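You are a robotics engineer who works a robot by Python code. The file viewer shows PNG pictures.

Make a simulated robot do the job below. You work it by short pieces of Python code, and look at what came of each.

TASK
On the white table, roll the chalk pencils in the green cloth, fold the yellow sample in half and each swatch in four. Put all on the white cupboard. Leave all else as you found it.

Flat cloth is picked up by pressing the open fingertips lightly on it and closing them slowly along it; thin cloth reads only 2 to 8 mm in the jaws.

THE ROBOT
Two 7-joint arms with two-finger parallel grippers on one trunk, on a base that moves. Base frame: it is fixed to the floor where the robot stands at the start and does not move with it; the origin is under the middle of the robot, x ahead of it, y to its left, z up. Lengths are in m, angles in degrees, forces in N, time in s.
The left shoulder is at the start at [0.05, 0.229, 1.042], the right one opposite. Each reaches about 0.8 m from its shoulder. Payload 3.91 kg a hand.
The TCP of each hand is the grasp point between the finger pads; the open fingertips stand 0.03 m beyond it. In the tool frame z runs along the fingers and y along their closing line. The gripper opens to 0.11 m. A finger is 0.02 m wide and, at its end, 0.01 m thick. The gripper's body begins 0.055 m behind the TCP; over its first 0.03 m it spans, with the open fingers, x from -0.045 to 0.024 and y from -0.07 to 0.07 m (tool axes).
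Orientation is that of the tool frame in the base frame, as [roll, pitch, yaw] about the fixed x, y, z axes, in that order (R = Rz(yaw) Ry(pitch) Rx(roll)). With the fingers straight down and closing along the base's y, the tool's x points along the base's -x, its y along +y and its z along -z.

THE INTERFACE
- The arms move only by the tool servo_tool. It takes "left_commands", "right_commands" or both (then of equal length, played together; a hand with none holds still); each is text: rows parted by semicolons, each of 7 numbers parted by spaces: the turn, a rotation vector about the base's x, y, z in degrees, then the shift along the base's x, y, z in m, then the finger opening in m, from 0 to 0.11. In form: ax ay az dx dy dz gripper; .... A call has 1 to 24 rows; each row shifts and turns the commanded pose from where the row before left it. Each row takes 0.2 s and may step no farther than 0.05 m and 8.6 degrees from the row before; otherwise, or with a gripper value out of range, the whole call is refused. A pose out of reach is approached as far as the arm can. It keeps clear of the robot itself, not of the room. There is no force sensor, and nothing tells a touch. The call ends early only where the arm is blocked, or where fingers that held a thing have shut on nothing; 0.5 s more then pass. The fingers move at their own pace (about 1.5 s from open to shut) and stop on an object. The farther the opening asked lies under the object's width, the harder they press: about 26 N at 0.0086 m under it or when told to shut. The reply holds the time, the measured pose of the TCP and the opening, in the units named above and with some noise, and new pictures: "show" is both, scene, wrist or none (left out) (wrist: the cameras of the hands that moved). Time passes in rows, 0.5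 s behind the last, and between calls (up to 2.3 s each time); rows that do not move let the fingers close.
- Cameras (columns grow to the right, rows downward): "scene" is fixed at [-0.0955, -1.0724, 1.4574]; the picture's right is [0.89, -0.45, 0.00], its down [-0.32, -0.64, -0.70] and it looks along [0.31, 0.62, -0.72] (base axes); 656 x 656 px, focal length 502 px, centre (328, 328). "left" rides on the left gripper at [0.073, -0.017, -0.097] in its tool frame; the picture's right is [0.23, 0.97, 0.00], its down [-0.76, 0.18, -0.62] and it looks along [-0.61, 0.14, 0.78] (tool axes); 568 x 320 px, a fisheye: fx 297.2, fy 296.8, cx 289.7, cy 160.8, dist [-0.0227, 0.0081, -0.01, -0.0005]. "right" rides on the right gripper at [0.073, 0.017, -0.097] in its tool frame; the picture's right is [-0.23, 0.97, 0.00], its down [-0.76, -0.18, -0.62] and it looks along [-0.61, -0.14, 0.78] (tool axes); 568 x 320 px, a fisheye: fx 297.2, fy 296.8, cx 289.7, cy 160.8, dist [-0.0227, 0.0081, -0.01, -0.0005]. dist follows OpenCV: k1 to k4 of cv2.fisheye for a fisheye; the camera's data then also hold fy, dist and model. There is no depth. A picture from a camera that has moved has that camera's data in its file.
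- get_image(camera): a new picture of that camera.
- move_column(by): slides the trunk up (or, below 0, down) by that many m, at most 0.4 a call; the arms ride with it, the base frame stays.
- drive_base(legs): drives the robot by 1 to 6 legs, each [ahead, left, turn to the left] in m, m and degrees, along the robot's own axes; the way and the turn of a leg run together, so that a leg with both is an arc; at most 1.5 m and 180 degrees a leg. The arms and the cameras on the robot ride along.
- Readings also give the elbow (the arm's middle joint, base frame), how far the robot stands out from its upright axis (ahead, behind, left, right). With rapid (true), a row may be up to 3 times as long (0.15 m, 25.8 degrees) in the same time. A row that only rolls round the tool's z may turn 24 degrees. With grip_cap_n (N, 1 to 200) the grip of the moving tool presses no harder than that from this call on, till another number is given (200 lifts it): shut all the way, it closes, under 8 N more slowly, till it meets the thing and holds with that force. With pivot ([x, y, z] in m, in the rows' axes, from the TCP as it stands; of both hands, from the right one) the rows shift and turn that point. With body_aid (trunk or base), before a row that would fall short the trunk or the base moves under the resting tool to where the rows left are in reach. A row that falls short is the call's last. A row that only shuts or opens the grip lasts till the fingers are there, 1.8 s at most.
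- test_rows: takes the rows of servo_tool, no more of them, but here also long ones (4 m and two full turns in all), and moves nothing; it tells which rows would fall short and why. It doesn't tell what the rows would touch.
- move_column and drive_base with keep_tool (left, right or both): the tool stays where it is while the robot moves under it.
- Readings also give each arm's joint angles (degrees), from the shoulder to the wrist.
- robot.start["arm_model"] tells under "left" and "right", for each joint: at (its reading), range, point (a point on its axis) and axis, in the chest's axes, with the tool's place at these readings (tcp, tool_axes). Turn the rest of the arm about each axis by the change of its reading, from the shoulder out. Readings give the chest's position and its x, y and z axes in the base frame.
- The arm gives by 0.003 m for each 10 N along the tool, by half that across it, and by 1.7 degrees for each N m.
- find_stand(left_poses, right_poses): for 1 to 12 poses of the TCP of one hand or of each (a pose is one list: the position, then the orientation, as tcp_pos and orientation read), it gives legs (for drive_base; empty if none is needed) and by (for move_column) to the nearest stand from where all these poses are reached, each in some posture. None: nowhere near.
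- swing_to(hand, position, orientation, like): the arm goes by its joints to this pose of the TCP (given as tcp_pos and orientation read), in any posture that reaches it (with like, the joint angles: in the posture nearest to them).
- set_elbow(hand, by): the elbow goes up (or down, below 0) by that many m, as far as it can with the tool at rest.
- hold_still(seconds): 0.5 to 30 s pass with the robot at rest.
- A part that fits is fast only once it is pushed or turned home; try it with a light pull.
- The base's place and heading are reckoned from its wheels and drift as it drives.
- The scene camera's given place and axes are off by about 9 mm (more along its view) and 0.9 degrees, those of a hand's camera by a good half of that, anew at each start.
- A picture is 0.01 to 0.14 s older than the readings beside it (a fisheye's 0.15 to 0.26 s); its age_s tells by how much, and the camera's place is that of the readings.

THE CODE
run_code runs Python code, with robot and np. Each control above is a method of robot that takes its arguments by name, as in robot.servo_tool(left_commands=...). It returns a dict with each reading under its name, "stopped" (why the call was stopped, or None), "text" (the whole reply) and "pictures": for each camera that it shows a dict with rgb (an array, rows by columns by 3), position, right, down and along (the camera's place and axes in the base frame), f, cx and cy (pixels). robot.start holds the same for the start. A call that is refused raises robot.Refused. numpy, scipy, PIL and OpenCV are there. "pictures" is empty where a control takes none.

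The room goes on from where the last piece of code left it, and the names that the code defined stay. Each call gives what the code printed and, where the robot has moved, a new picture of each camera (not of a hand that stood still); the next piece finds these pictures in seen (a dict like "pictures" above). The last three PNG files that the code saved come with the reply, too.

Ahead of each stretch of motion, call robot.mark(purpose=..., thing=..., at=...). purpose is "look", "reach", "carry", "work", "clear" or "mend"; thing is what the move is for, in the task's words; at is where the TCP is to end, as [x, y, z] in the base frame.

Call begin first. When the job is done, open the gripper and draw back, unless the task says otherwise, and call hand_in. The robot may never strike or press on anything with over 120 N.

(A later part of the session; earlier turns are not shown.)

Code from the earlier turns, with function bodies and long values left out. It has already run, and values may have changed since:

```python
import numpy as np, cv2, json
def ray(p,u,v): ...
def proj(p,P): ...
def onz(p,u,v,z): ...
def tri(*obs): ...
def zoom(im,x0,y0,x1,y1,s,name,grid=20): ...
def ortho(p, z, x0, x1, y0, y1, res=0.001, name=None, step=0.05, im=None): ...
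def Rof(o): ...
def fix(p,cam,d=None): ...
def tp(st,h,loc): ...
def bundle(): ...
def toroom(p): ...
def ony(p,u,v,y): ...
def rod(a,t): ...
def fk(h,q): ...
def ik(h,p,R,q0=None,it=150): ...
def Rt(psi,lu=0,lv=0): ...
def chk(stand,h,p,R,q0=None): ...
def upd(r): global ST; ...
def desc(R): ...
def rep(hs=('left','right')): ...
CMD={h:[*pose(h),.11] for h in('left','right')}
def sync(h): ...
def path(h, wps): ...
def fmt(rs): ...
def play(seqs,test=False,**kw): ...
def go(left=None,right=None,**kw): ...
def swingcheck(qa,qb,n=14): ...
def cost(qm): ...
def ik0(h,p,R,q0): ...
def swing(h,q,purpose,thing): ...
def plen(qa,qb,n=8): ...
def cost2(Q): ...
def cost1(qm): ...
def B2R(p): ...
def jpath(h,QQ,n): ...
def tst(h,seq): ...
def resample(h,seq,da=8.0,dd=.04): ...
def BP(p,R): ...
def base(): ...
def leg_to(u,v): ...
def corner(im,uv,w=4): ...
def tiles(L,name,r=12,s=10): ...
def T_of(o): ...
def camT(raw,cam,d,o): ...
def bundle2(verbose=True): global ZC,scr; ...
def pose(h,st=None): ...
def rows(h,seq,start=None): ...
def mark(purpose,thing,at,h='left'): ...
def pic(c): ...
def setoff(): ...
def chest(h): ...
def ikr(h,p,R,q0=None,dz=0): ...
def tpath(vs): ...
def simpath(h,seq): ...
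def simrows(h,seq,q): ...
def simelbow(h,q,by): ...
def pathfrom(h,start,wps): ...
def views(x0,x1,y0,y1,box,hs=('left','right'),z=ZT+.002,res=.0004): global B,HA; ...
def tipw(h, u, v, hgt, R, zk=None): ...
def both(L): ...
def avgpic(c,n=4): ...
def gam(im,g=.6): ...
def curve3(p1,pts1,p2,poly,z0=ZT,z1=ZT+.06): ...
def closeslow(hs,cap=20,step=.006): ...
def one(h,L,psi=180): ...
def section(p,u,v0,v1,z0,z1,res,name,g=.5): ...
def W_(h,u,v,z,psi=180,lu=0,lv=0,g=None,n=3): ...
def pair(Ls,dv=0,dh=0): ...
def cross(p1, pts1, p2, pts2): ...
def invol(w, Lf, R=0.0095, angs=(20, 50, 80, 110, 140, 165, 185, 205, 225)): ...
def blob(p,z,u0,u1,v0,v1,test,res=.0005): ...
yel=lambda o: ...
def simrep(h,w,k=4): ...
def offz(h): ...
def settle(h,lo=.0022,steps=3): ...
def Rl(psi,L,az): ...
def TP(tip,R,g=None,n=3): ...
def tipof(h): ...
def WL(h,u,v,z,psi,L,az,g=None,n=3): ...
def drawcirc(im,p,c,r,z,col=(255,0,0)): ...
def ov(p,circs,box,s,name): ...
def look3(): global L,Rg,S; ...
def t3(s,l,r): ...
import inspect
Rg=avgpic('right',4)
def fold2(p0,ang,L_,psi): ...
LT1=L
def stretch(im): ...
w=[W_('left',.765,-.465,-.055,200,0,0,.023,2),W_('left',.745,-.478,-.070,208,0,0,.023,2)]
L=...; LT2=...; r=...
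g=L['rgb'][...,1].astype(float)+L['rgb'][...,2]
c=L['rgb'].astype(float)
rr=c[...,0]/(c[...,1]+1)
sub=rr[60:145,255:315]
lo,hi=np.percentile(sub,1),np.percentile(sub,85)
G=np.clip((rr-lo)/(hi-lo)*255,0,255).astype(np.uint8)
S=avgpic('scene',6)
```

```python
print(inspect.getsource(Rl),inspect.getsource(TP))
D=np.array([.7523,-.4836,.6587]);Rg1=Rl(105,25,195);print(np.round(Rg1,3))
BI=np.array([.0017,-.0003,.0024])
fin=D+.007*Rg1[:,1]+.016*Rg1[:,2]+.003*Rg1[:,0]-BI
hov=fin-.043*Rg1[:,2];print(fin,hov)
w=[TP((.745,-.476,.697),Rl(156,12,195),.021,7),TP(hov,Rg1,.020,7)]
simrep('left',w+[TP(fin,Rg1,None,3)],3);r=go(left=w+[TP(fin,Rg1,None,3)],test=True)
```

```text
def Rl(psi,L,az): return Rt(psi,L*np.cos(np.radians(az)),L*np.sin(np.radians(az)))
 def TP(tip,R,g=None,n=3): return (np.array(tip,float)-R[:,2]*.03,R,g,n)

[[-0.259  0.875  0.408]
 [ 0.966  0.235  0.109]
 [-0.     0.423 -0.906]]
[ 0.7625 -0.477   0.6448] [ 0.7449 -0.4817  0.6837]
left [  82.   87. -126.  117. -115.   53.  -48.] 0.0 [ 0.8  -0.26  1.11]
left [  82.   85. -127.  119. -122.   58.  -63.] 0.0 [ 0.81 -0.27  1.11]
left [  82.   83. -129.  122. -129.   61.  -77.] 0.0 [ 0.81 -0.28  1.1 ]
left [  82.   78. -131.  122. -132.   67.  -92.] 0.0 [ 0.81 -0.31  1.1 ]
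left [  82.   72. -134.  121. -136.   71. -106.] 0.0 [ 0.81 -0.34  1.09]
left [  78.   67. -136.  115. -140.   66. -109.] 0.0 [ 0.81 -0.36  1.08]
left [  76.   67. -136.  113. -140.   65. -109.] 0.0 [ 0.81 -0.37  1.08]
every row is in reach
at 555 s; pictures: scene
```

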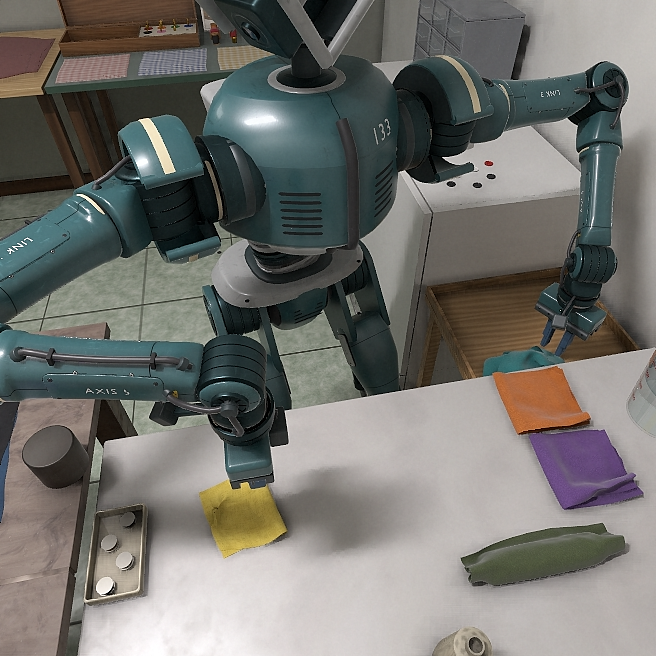

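```python
mark('reach','teal swatch',hov-.03*Rg1[:,2])
r=go(left=w)
rep(['left']);print(tipof('left'))
L=avgpic('left',6);LT3=L
im=gam(L['rgb'],.65).copy()
zoom(im,200,20,400,180,6,'a.png',10)
print(proj(L,D[None]),proj(L,np.array([[.7826,-.498,.6322]])))
```

```text
left [ 0.7343 -0.4852  0.7136] [105.2 -24.2  -7. ] w 0.0198 q [75.0, 72.4, -126.7, 120.8, -138.9, 73.8, -113.1] elbow [ 0.82 -0.35  1.08] off cmd [ 1.6 -0.2  2.6]
[ 0.7465 -0.4818  0.6864]
[[277.0972 107.9863]] [[288.8098 114.7678]]
at 558 s; pictures: scene, left, a.png
```

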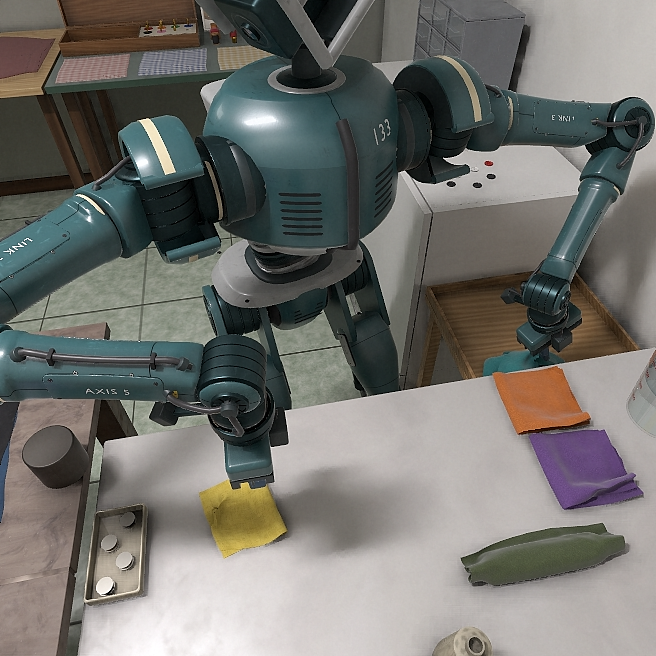

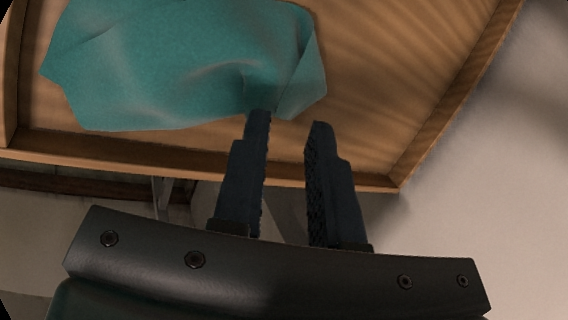

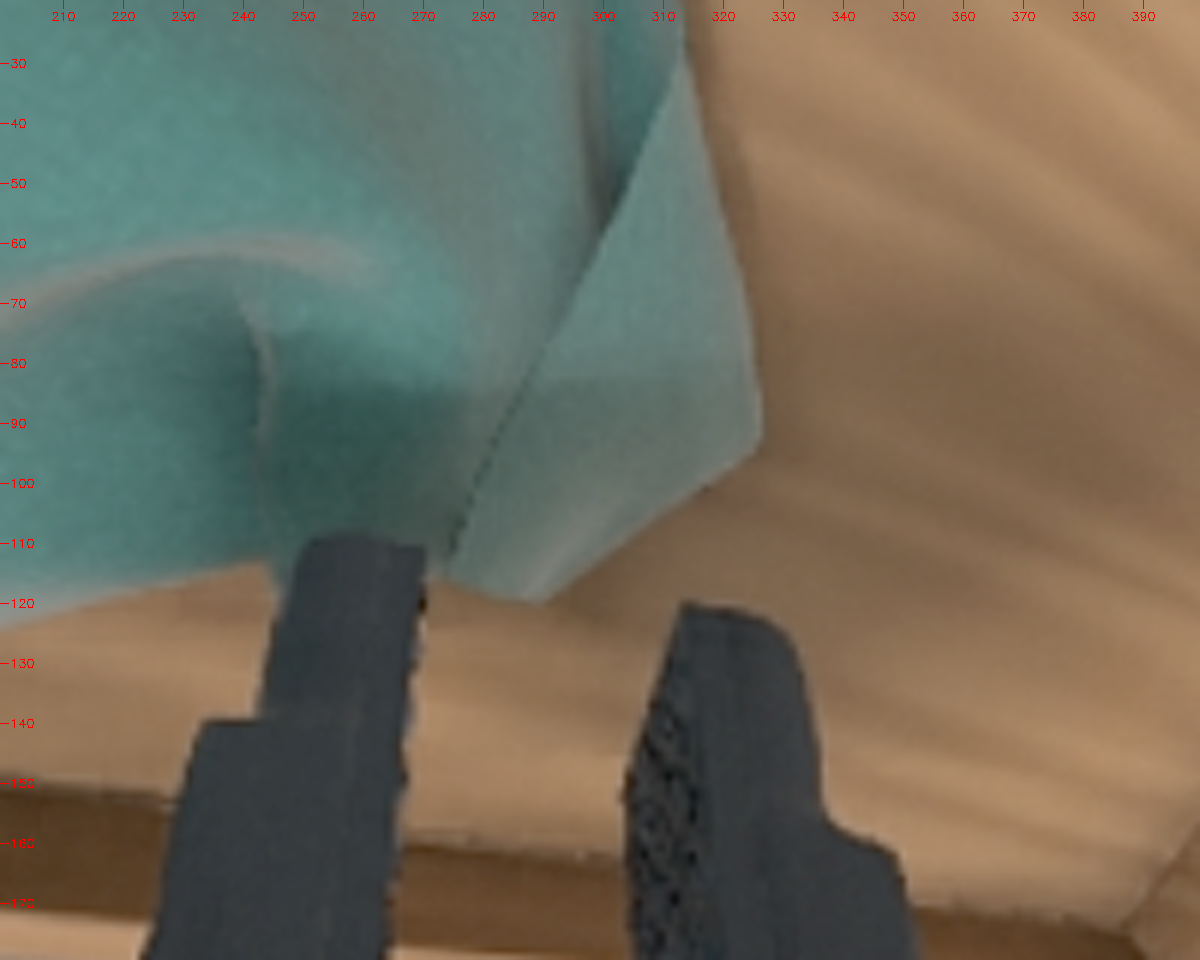

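```python
print(tri((LT1,263,17),(LT2,274,100),(LT3,274,115)))
print(tri((LT2,274,100),(LT3,274,115)),tri((LT1,263,17),(LT3,274,115)))
print('A',tri((LT1,233,39),(LT2,233,101),(LT3,290,119.5)))
print('B',tri((LT1,258,73),(LT3,326.5,92)))
print('C',tri((LT1,330,48),(LT3,313,28)))
p,R=pose('left');t=tipof('left')
for z in(.652,.656,.660,.664):
    d=onz(LT3,274,115,z);print(z,d,R.T@(d-t))
# where the rear finger's inner tip corner appears
for y in(-.0099,.0099):
    for zz in (.03,.0327): print(y,zz,proj(L,(p+R@np.array([.01,y,zz]))[None]))
```

```text
(array([ 0.7502, -0.4849,  0.664 ]), [0.0017294141030850705, 0.000309989524933542, 0.001610997728669392])
(array([ 0.7493, -0.4856,  0.6646]), [0.0006939502238615934, 0.0006939502238614646]) (array([ 0.7498, -0.4846,  0.6647]), [0.0016496496300806712, 0.0016496496300808256])
A (array([ 0.7804, -0.4983,  0.6381]), [0.0010821813805644105, 0.0009402009158199078, 0.0005736105427559028])
B (array([ 0.7978, -0.4701,  0.6386]), [0.0004885149311870553, 0.0004885149311872767])
C (array([ 0.7544, -0.4329,  0.6495]), [0.0002190977407022219, 0.00021909774070229122])
0.652 [ 0.7573 -0.4916  0.652 ] [-0.0123 -0.0074  0.0345]
0.656 [ 0.7545 -0.4898  0.656 ] [-0.0097 -0.0077  0.0299]
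0.66 [ 0.7518 -0.4879  0.66  ] [-0.0072 -0.008   0.0254]
0.664 [ 0.749 -0.486  0.664] [-0.0047 -0.0083  0.0208]
-0.0099 0.03 [[274.724  109.5596]]
-0.0099 0.0327 [[274.9764 106.9852]]
0.0099 0.03 [[314.2519 117.7236]]
0.0099 0.0327 [[313.8887 115.0573]]
at 558 s; pictures: none, as the robot has not moved
```

```python
fin=hov+Rg1@np.array([-.002,-.0005,.039])
mark('reach','teal swatch',fin-.03*Rg1[:,2])
r=go(left=[TP(fin,Rg1,None,4)])
rep(['left']);print(tipof('left'))
L=avgpic('left',6);LT4=L
zoom(gam(L['rgb'],.55),200,20,400,180,6,'a.png',10)
```

```text
left [ 0.7499 -0.4828  0.6778] [105.4 -24.2  -6.9] w 0.0198 q [70.6, 69.5, -127.4, 113.5, -140.7, 67.6, -112.2] elbow [ 0.82 -0.36  1.07] off cmd [1.2 0.  2.4]
[ 0.7621 -0.4794  0.6506]
at 560 s; pictures: scene, left, a.png
```

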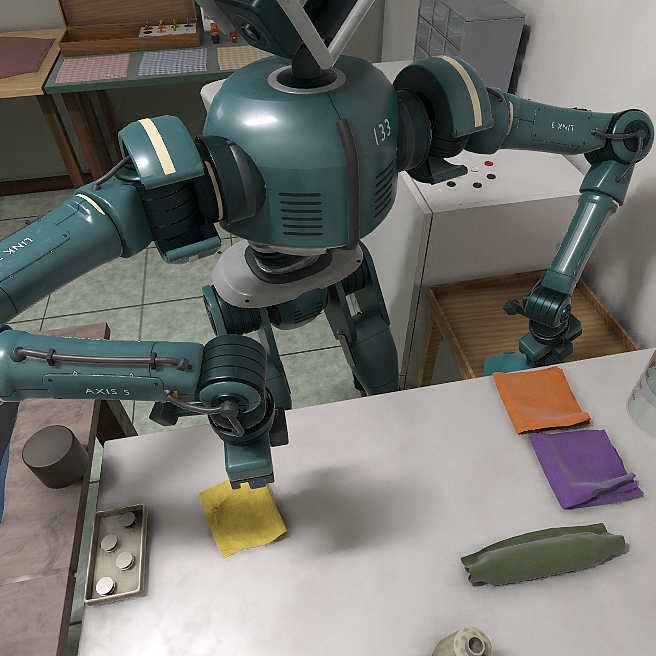

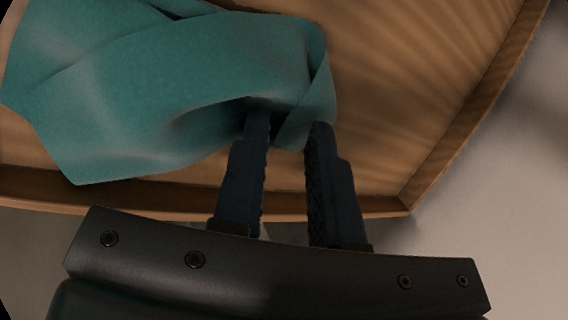

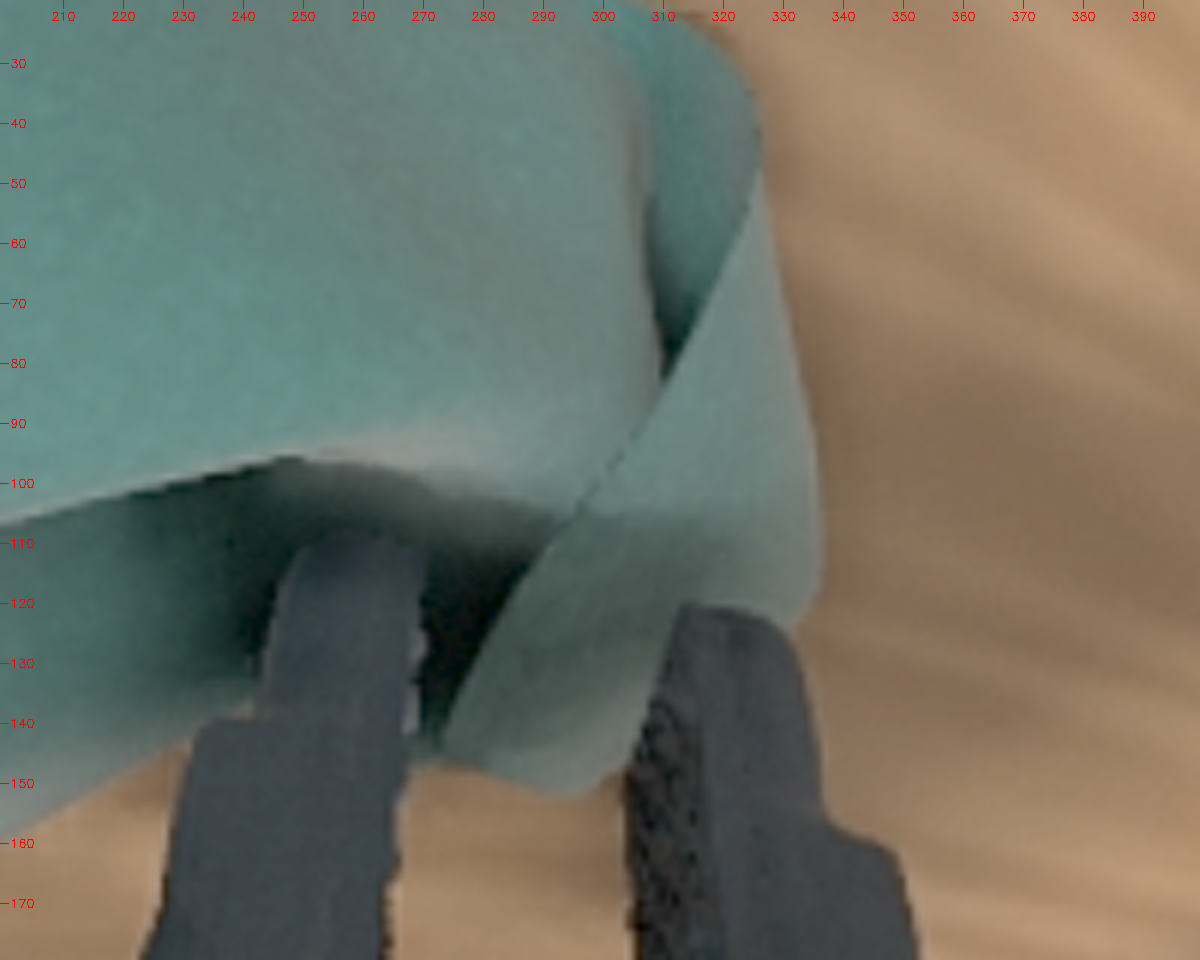

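```python
p,R=pose('left');t=tipof('left')
d,e=tri((LT3,274,115),(LT4,273,144));print(d,e,R.T@(d-t))
c0=CMD['left'][0].copy()
seq=[(c0+Rg1@np.array([0,-.002,.001]),Rg1,.016),(c0+Rg1@np.array([0,-.004,.002]),Rg1,.012),(c0+Rg1@np.array([0,-.005,.002]),Rg1,.012),(c0+Rg1@np.array([0,-.005,.002]),Rg1,0)]
r=play({'left':seq},grip_cap_n=20)
rep(['left'])
L=avgpic('left',4)
zoom(gam(L['rgb'],.55),200,20,400,180,6,'a.png',10)
```

```text
[ 0.774  -0.5027  0.6283] [0.00021557447033988253, 0.00021557447033972366] [-0.0255 -0.0046  0.0224]
left [ 0.747  -0.484   0.6737] [105.4 -24.1  -6.9] w 0.0015 q [69.9, 68.6, -127.2, 113.0, -140.9, 67.6, -111.3] elbow [ 0.82 -0.36  1.07] off cmd [ 1.9 -0.2  2.2]
at 561 s; pictures: scene, left, a.png
```

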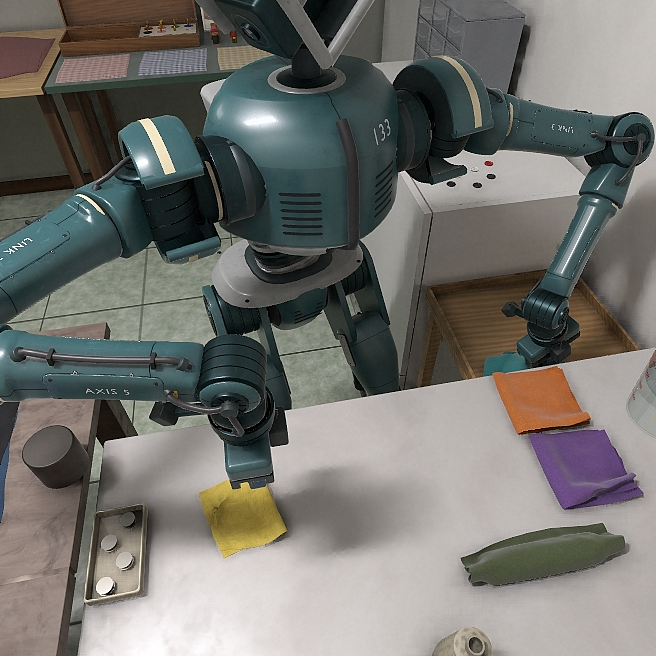

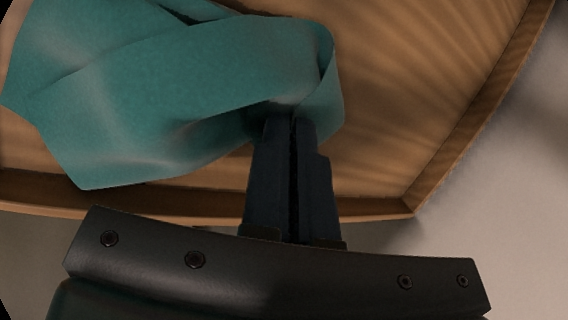

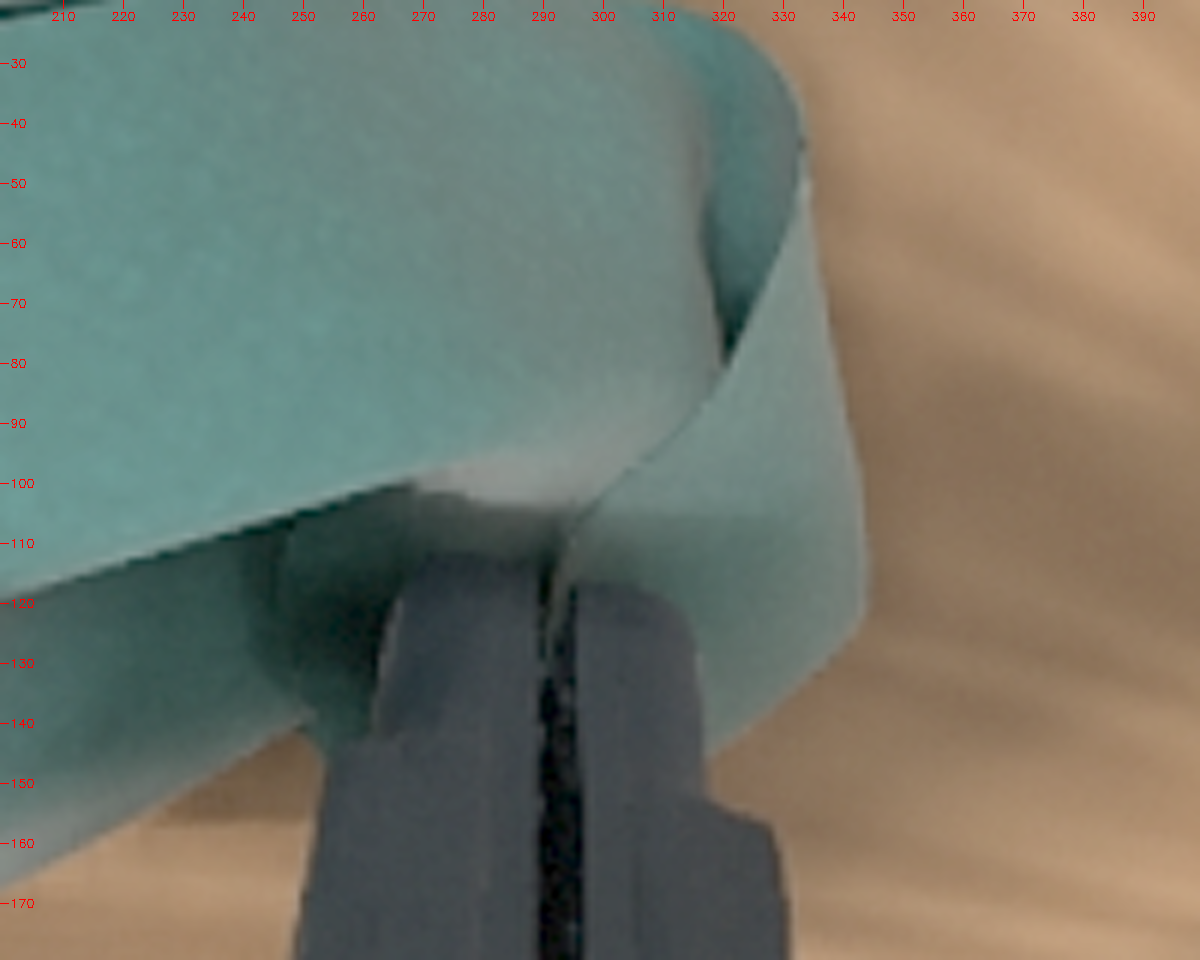

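```python
w=[WL('left',.772,-.468,-.065,114,17,195,None,3),WL('left',.80,-.435,.04,142,6,195,None,5),W_('left',.785,-.44,.19,178,0,0,None,6)]
simrep('left',w,3);r=go(left=w,test=True)
if 'every row' in r['text']:
    mark('carry','teal swatch',(.785,-.44,.98))
    r=go(left=w)
    rep(['left'])
    S=pic('scene');L=pic('left');zoom(S['rgb'],480,130,656,400,4,'a.png',20)
```

```text
left [  71.   72. -127.  114. -139.   66. -112.] 0.0 [ 0.81 -0.34  1.07]
left [  80.   90. -122.  122. -128.   65. -121.] 0.0 [ 0.8  -0.25  1.11]
left [  86.  106. -114.  124. -113.   70. -126.] 0.0 [ 0.77 -0.17  1.12]
left [  93.  112. -101.  127. -100.   85. -117.] 0.0 [ 0.75 -0.14  1.11]
left [  99.  112.  -88.  127.  -87.  101. -100.] 0.0 [ 0.75 -0.15  1.11]
left [100. 112. -87. 126. -85. 102. -94.] 0.0 [ 0.75 -0.15  1.11]
every row is in reach
left [ 0.7869 -0.4397  0.9847] [178.3  -0.1   0.3] w 0.0015 q [95.4, 112.0, -83.3, 126.2, -84.7, 100.3, -94.5] elbow [ 0.76 -0.16  1.12] off cmd [1.9 0.3 2.5]
at 565 s; pictures: scene, left, a.png
```

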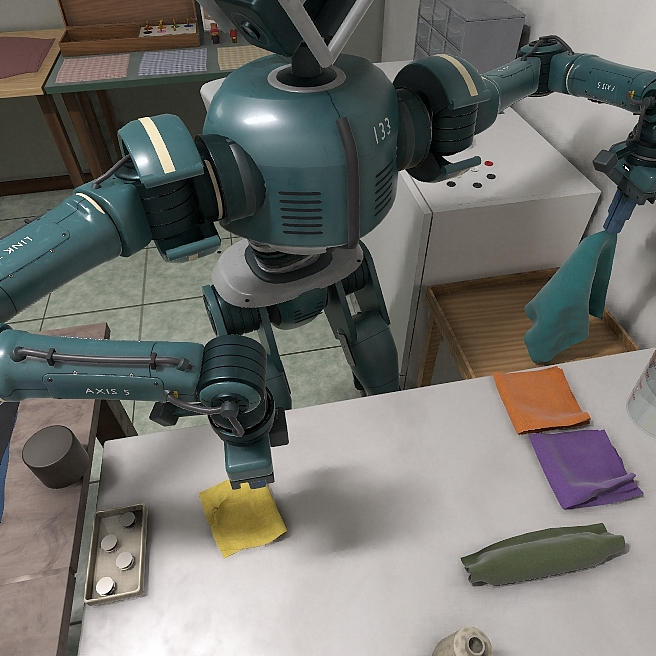

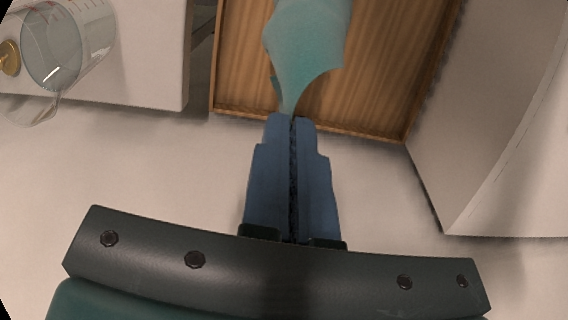

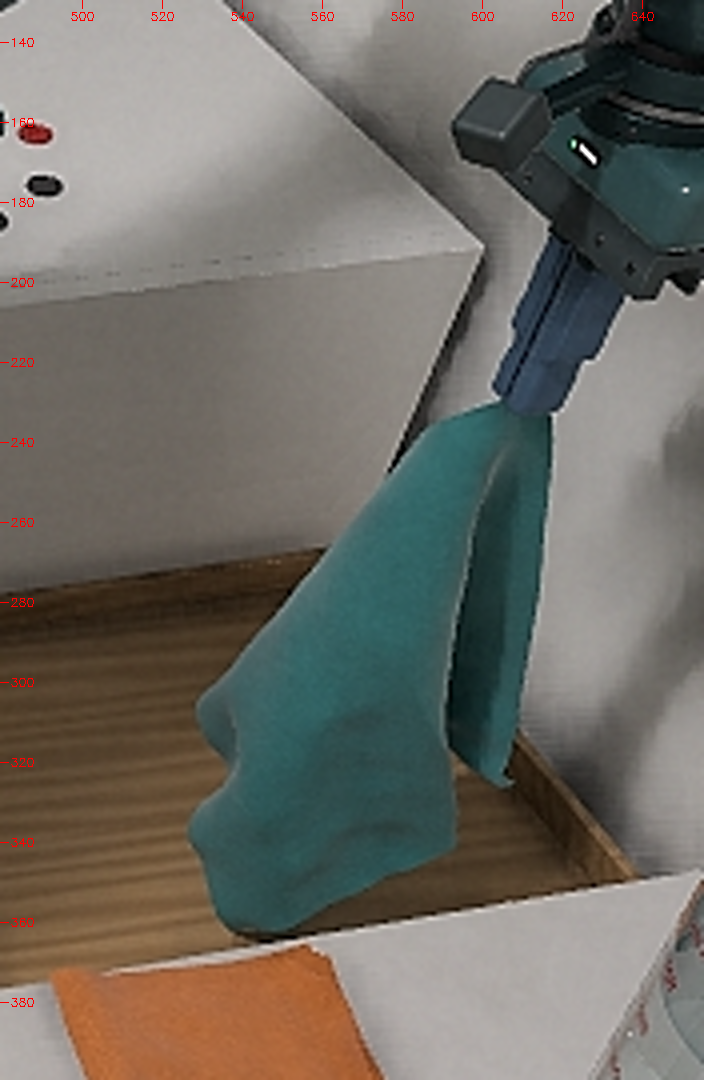

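```python
w=[W_('left',.745,-.485,.295,179,5,6,None,4),W_('left',.645,-.56,.365,180,9,11,None,4),W_('left',.54,-.645,.365,180,6,7,None,4),W_('left',.50,-.715,.335,180,2,2,None,3)]
simrep('left',w,2);r=go(left=w,test=True)
```

```text
left [ 96. 111. -82. 126. -82. 101. -94.] 0.0 [ 0.75 -0.15  1.12]
left [101. 104. -73. 123. -73. 110. -86.] 0.0 [ 0.77 -0.18  1.12]
left [104.  94. -67. 121. -65. 114. -74.] 0.0 [ 0.79 -0.23  1.13]
left [107.  82. -63. 120. -60. 113. -59.] 0.0 [ 0.81 -0.29  1.15]
left [108.  70. -64. 120. -60. 110. -47.] 0.0 [ 0.81 -0.35  1.17]
left [109.  55. -67. 116. -63. 108. -37.] 0.0 [ 0.79 -0.42  1.19]
left [109.  42. -72. 108. -67. 107. -35.] 0.0 [ 0.75 -0.49  1.21]
left [107.  33. -76.  99. -72. 107. -36.] 0.0 [ 0.72 -0.53  1.21]
left [107.  33. -76.  99. -72. 107. -36.] 0.0 [ 0.72 -0.53  1.21]
every row is in reach
at 567 s; pictures: scene
```

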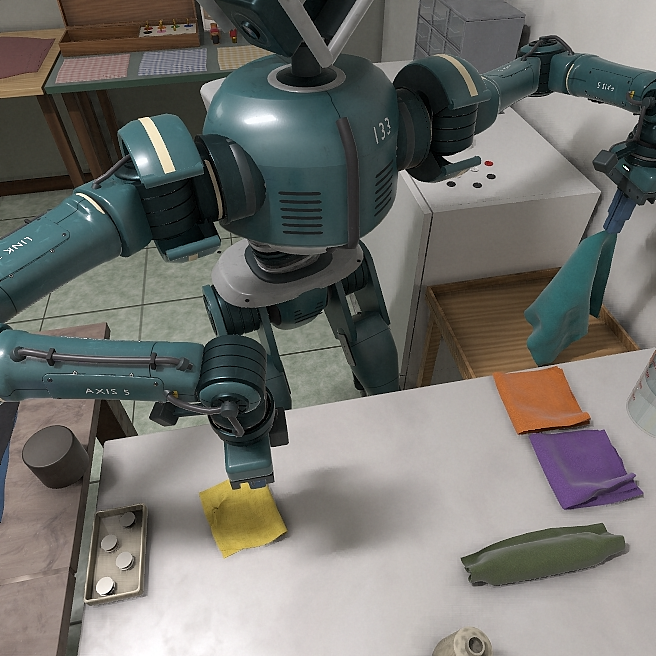

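```python
w=[W_('left',.755,-.465,.30,179,9,9,None,4),W_('left',.66,-.535,.372,180,13,16,None,4),W_('left',.545,-.635,.372,180,7,8,None,4),W_('left',.50,-.715,.335,180,2,2,None,3)]
simrep('left',w,2);r=go(left=w,test=True)
if 'every row' in r['text']:
    mark('carry','teal swatch',(.50,-.715,1.125))
    r=go(left=w)
    rep(['left'])
    S=pic('scene');L=pic('left');zoom(S['rgb'],420,220,656,500,4,'a.png',20)
```

```text
left [ 97. 112. -82. 125. -81. 101. -95.] 0.0 [ 0.75 -0.14  1.12]
left [102. 108. -73. 121. -70. 109. -90.] 0.0 [ 0.76 -0.16  1.11]
left [105. 101. -66. 119. -62. 113. -81.] 0.0 [ 0.78 -0.19  1.12]
left [108.  91. -61. 120. -56. 112. -66.] 0.0 [ 0.8  -0.24  1.14]
left [108.  78. -61. 122. -57. 108. -52.] 0.0 [ 0.81 -0.31  1.16]
left [109.  59. -65. 118. -61. 107. -38.] 0.0 [ 0.79 -0.4   1.19]
left [109.  43. -71. 109. -67. 107. -35.] 0.0 [ 0.76 -0.48  1.21]
left [107.  33. -76.  99. -72. 107. -36.] 0.0 [ 0.72 -0.53  1.21]
left [107.  33. -76.  99. -72. 107. -36.] 0.0 [ 0.72 -0.53  1.21]
every row is in reach
left [ 0.5029 -0.7145  1.1293] [-179.6    2.1    1.9] w 0.0015 q [111.1, 33.6, -81.1, 98.4, -69.0, 104.3, -37.5] elbow [ 0.73 -0.53  1.22] off cmd [ 1.8 -0.6  2.1]
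at 573 s; pictures: scene, left, a.png
```

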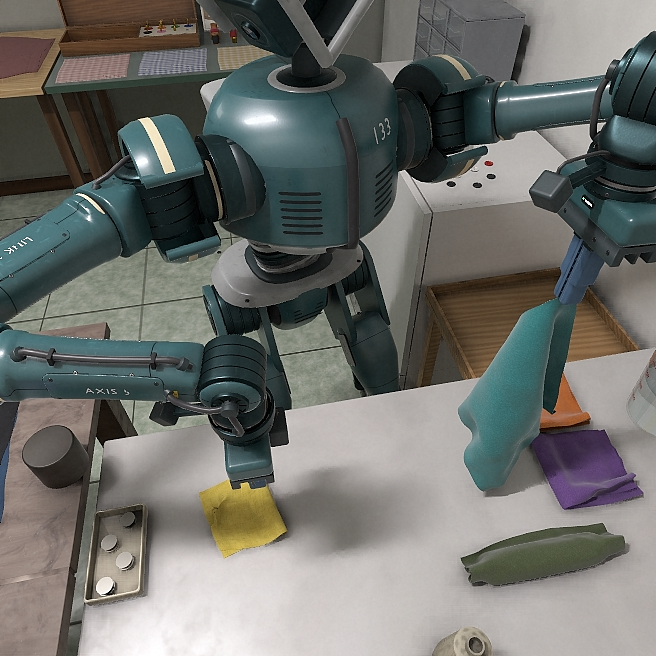

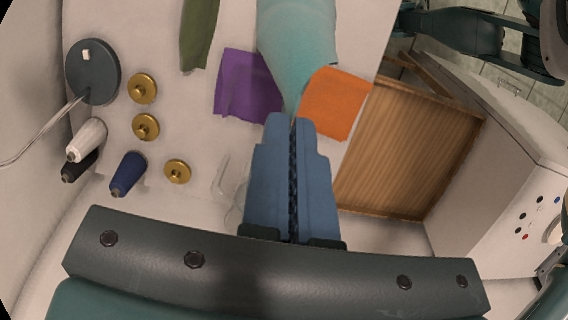

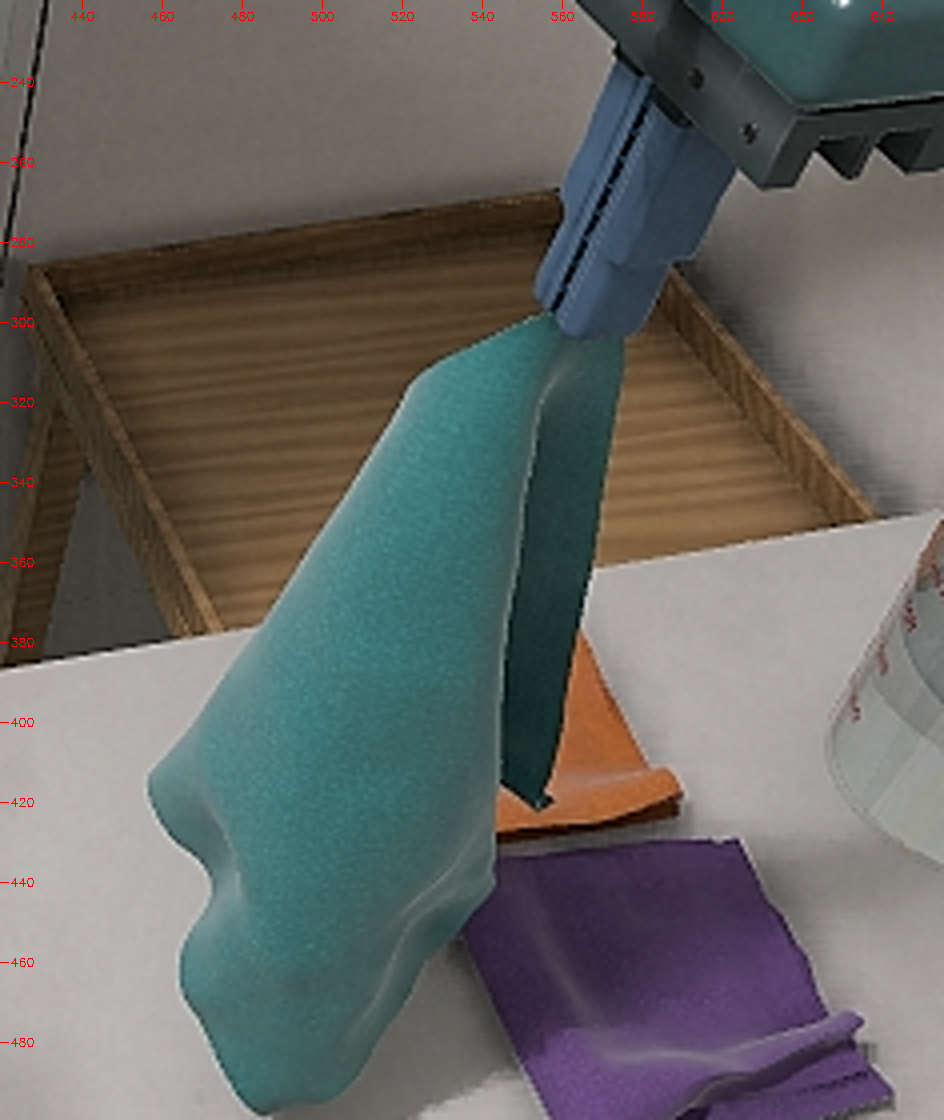

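```python
wr=[TP((.20,-.725,.90),Rl(178,26,178),.024,5),TP((.275,-.722,.895),Rl(176,48,176),.024,4)]
simrep('right',wr,2);r=go(right=wr,test=True)
if 'every row' in r['text']:
    mark('reach','teal swatch',(.255,-.722,.915),'right')
    r=go(right=wr)
    rep(['right'])
    look3()
    zoom(gam(L['rgb'],.7),230,0,370,130,7,'a.png',10)
    zoom(gam(Rg['rgb'],.7),0,0,568,320,2,'b.png',20)
```

```text
right [  95.   69. -103.  131.   90.  -78.  -10.] 0.0 [-0.16 -0.67  1.13]
right [  95.   73. -100.  134.   91.  -70.  -11.] 0.0 [-0.18 -0.65  1.13]
right [ 93.  75. -99. 136.  90. -59. -11.] 0.0 [-0.19 -0.64  1.13]
right [  88.   73. -101.  137.   85.  -45.   -8.] 0.0 [-0.18 -0.65  1.12]
right [  83.   72. -102.  136.   79.  -31.   -6.] 0.0 [-0.18 -0.65  1.11]
right [  83.   72. -102.  136.   79.  -31.   -6.] 0.0 [-0.18 -0.65  1.11]
every row is in reach
right [ 0.2528 -0.722   0.9138] [175.9 -47.7   4.7] w 0.0236 q [80.0, 72.3, -99.0, 135.7, 79.0, -31.8, -6.2] elbow [-0.17 -0.67  1.1 ] off cmd [ 0.  -1.5 -1.2]
at 577 s; pictures: scene, right, a.png, b.png
```

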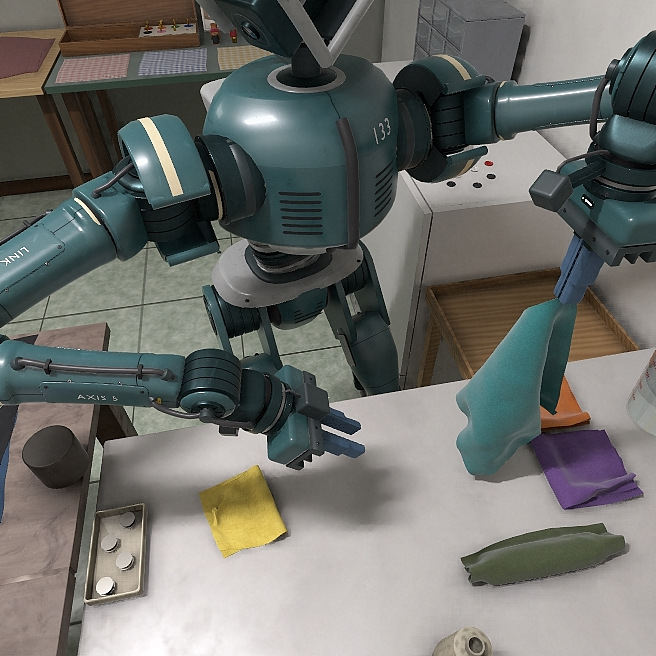

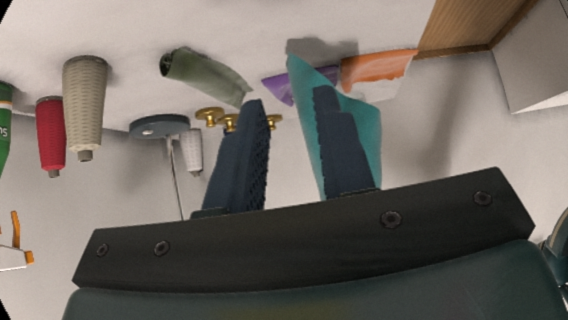

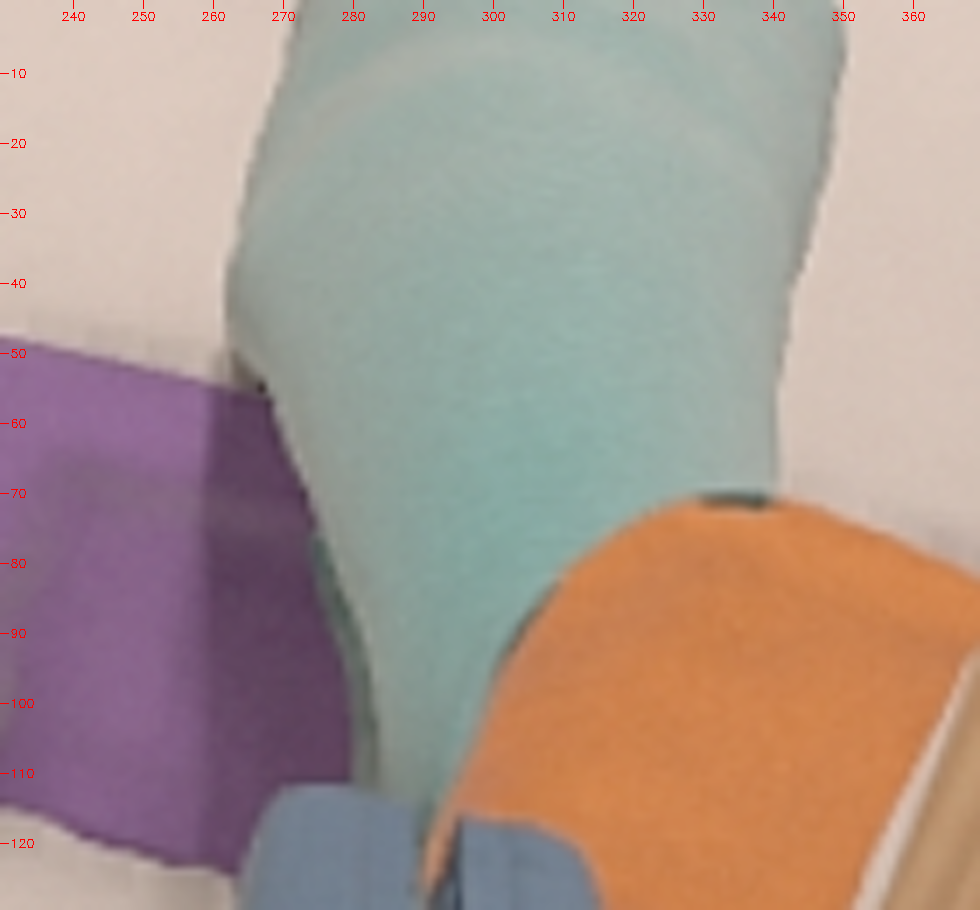

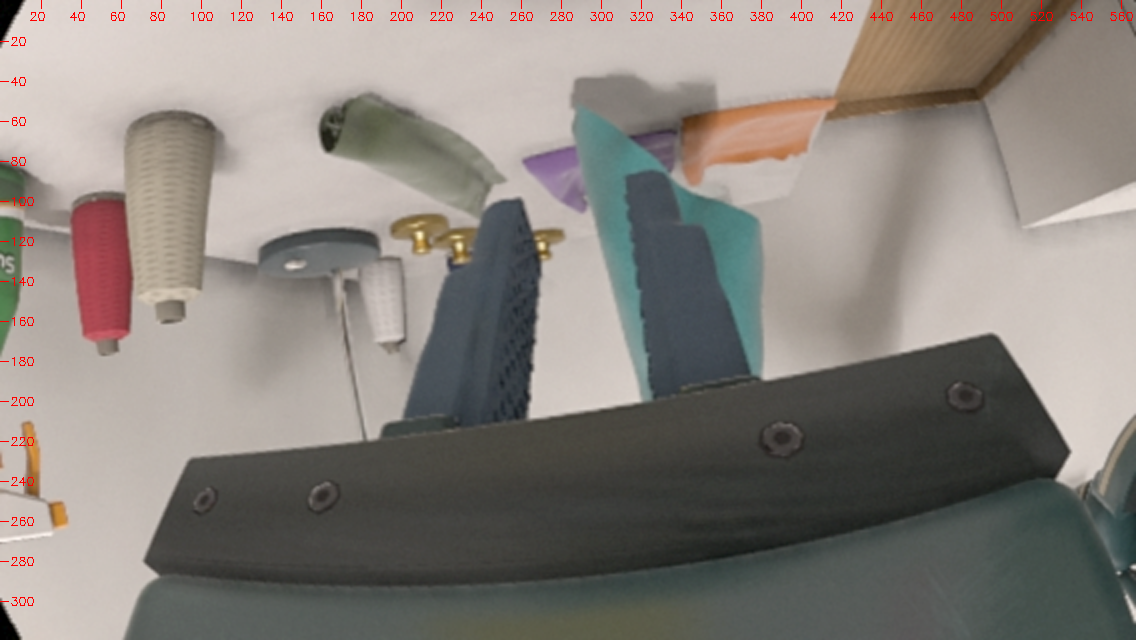

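```python
S=pic('scene');zoom(S['rgb'],440,280,600,500,5,'a.png',10)
t=tipof('left');print(t)
for z in(.84,.85,.86,.87,.88,.89):
    q=onz(S,555,414,z);print(z,q,np.linalg.norm(q-t))
w=[W_('left',.492,-.717,.338,225,1,1,None,6),W_('left',.475,-.72,.338,315,0,0,None,11),W_('left',.468,-.72,.335,360,0,0,None,7)]
simrep('left',w,4);r=go(left=w,test=True)
```

```text
[ 0.5021 -0.7153  1.0994]
0.84 [ 0.5837 -0.7101  0.84  ] 0.27197767676756834
0.85 [ 0.5773 -0.7157  0.85  ] 0.26049423013944717
0.86 [ 0.5709 -0.7212  0.86  ] 0.2491699301409014
0.87 [ 0.5646 -0.7268  0.87  ] 0.23802749234346682
0.88 [ 0.5582 -0.7323  0.88  ] 0.22709368773842137
0.89 [ 0.5518 -0.7379  0.89  ] 0.21640014275496938
left [112.  33. -82.  99. -69. 104. -30.] 0.0 [ 0.72 -0.52  1.23]
left [115.  32. -86.  97. -67. 102.  -1.] 0.0 [ 0.71 -0.52  1.24]
left [118.  31. -90.  97. -64. 100.  31.] 0.0 [ 0.71 -0.52  1.25]
left [121.  29. -94.  96. -62.  98.  63.] 0.0 [ 0.7  -0.52  1.27]
left [125.  27. -99.  95. -59.  95.  94.] 0.0 [ 0.69 -0.51  1.28]
left [ 128.   26. -103.   95.  -56.   92.  119.] 0.0 [ 0.68 -0.51  1.3 ]
left [ 130.   26. -106.   95.  -54.   90.  138.] 0.0 [ 0.68 -0.51  1.3 ]
every row is in reach
at 577 s; pictures: scene, a.png
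```

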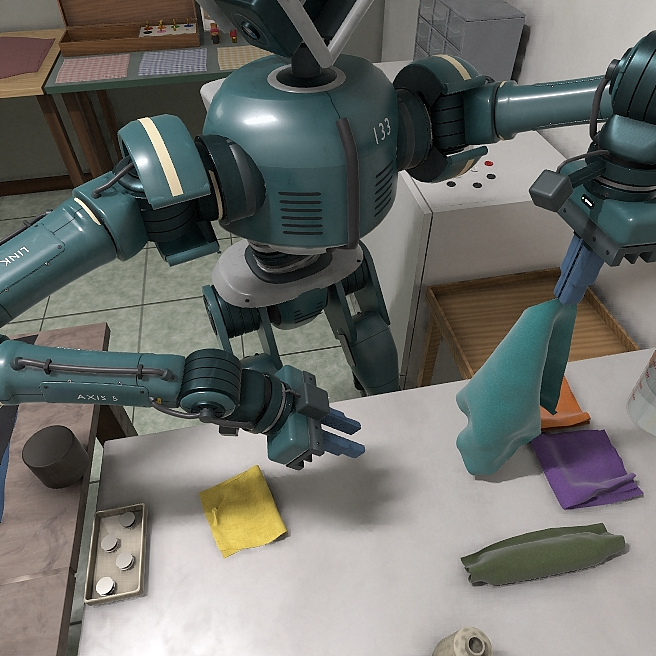

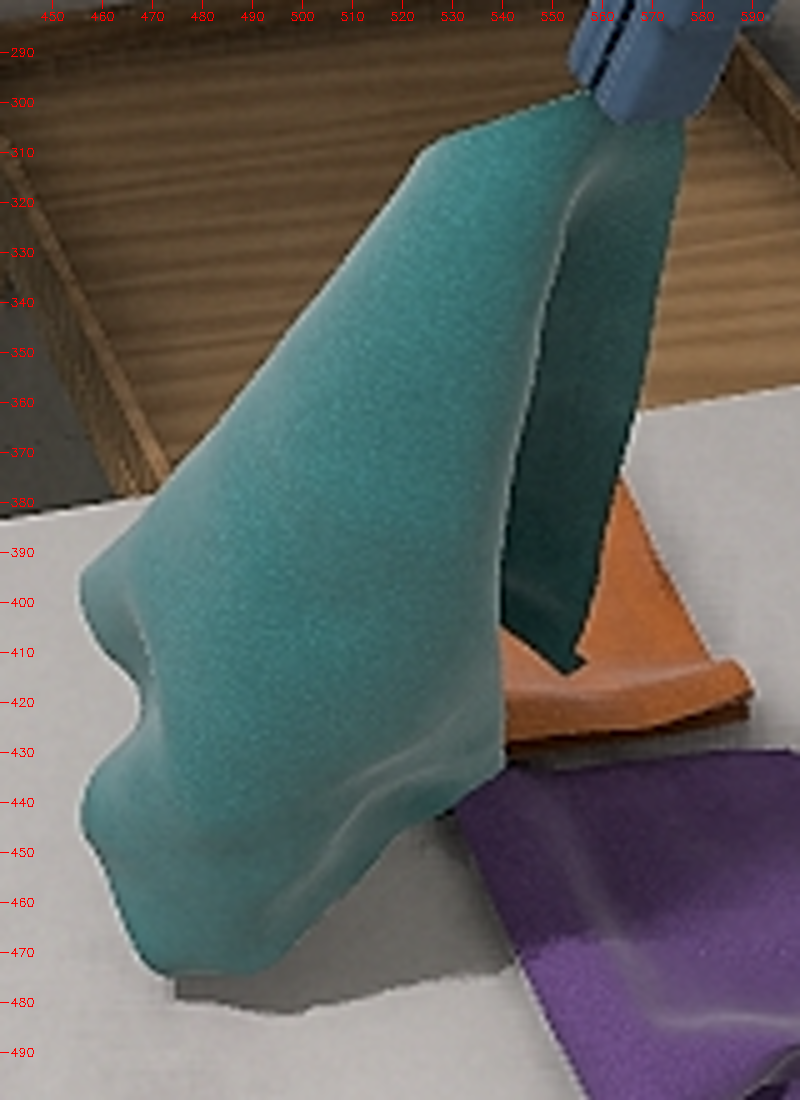

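```python
w=[W_('left',.495,-.718,.338,225,1,1,None,6),W_('left',.482,-.725,.338,315,0,0,None,11),W_('left',.476,-.728,.335,360,0,0,None,7)]
mark('carry','teal swatch',(.476,-.728,1.125))
r=go(left=w)
rep(['left'])
look3();zoom(S['rgb'],380,280,600,520,4,'a.png',10);zoom(gam(Rg['rgb'],.7),220,20,440,210,5,'b.png',10)
```

```text
left [ 0.478  -0.7276  1.1294] [ 0.3 -0.1 -0.3] w 0.0015 q [129.0, 25.9, -105.4, 93.3, -55.2, 91.7, 135.9] elbow [ 0.69 -0.52  1.3 ] off cmd [2.  0.4 2.2]
at 583 s; pictures: scene, left, a.png, b.png
```

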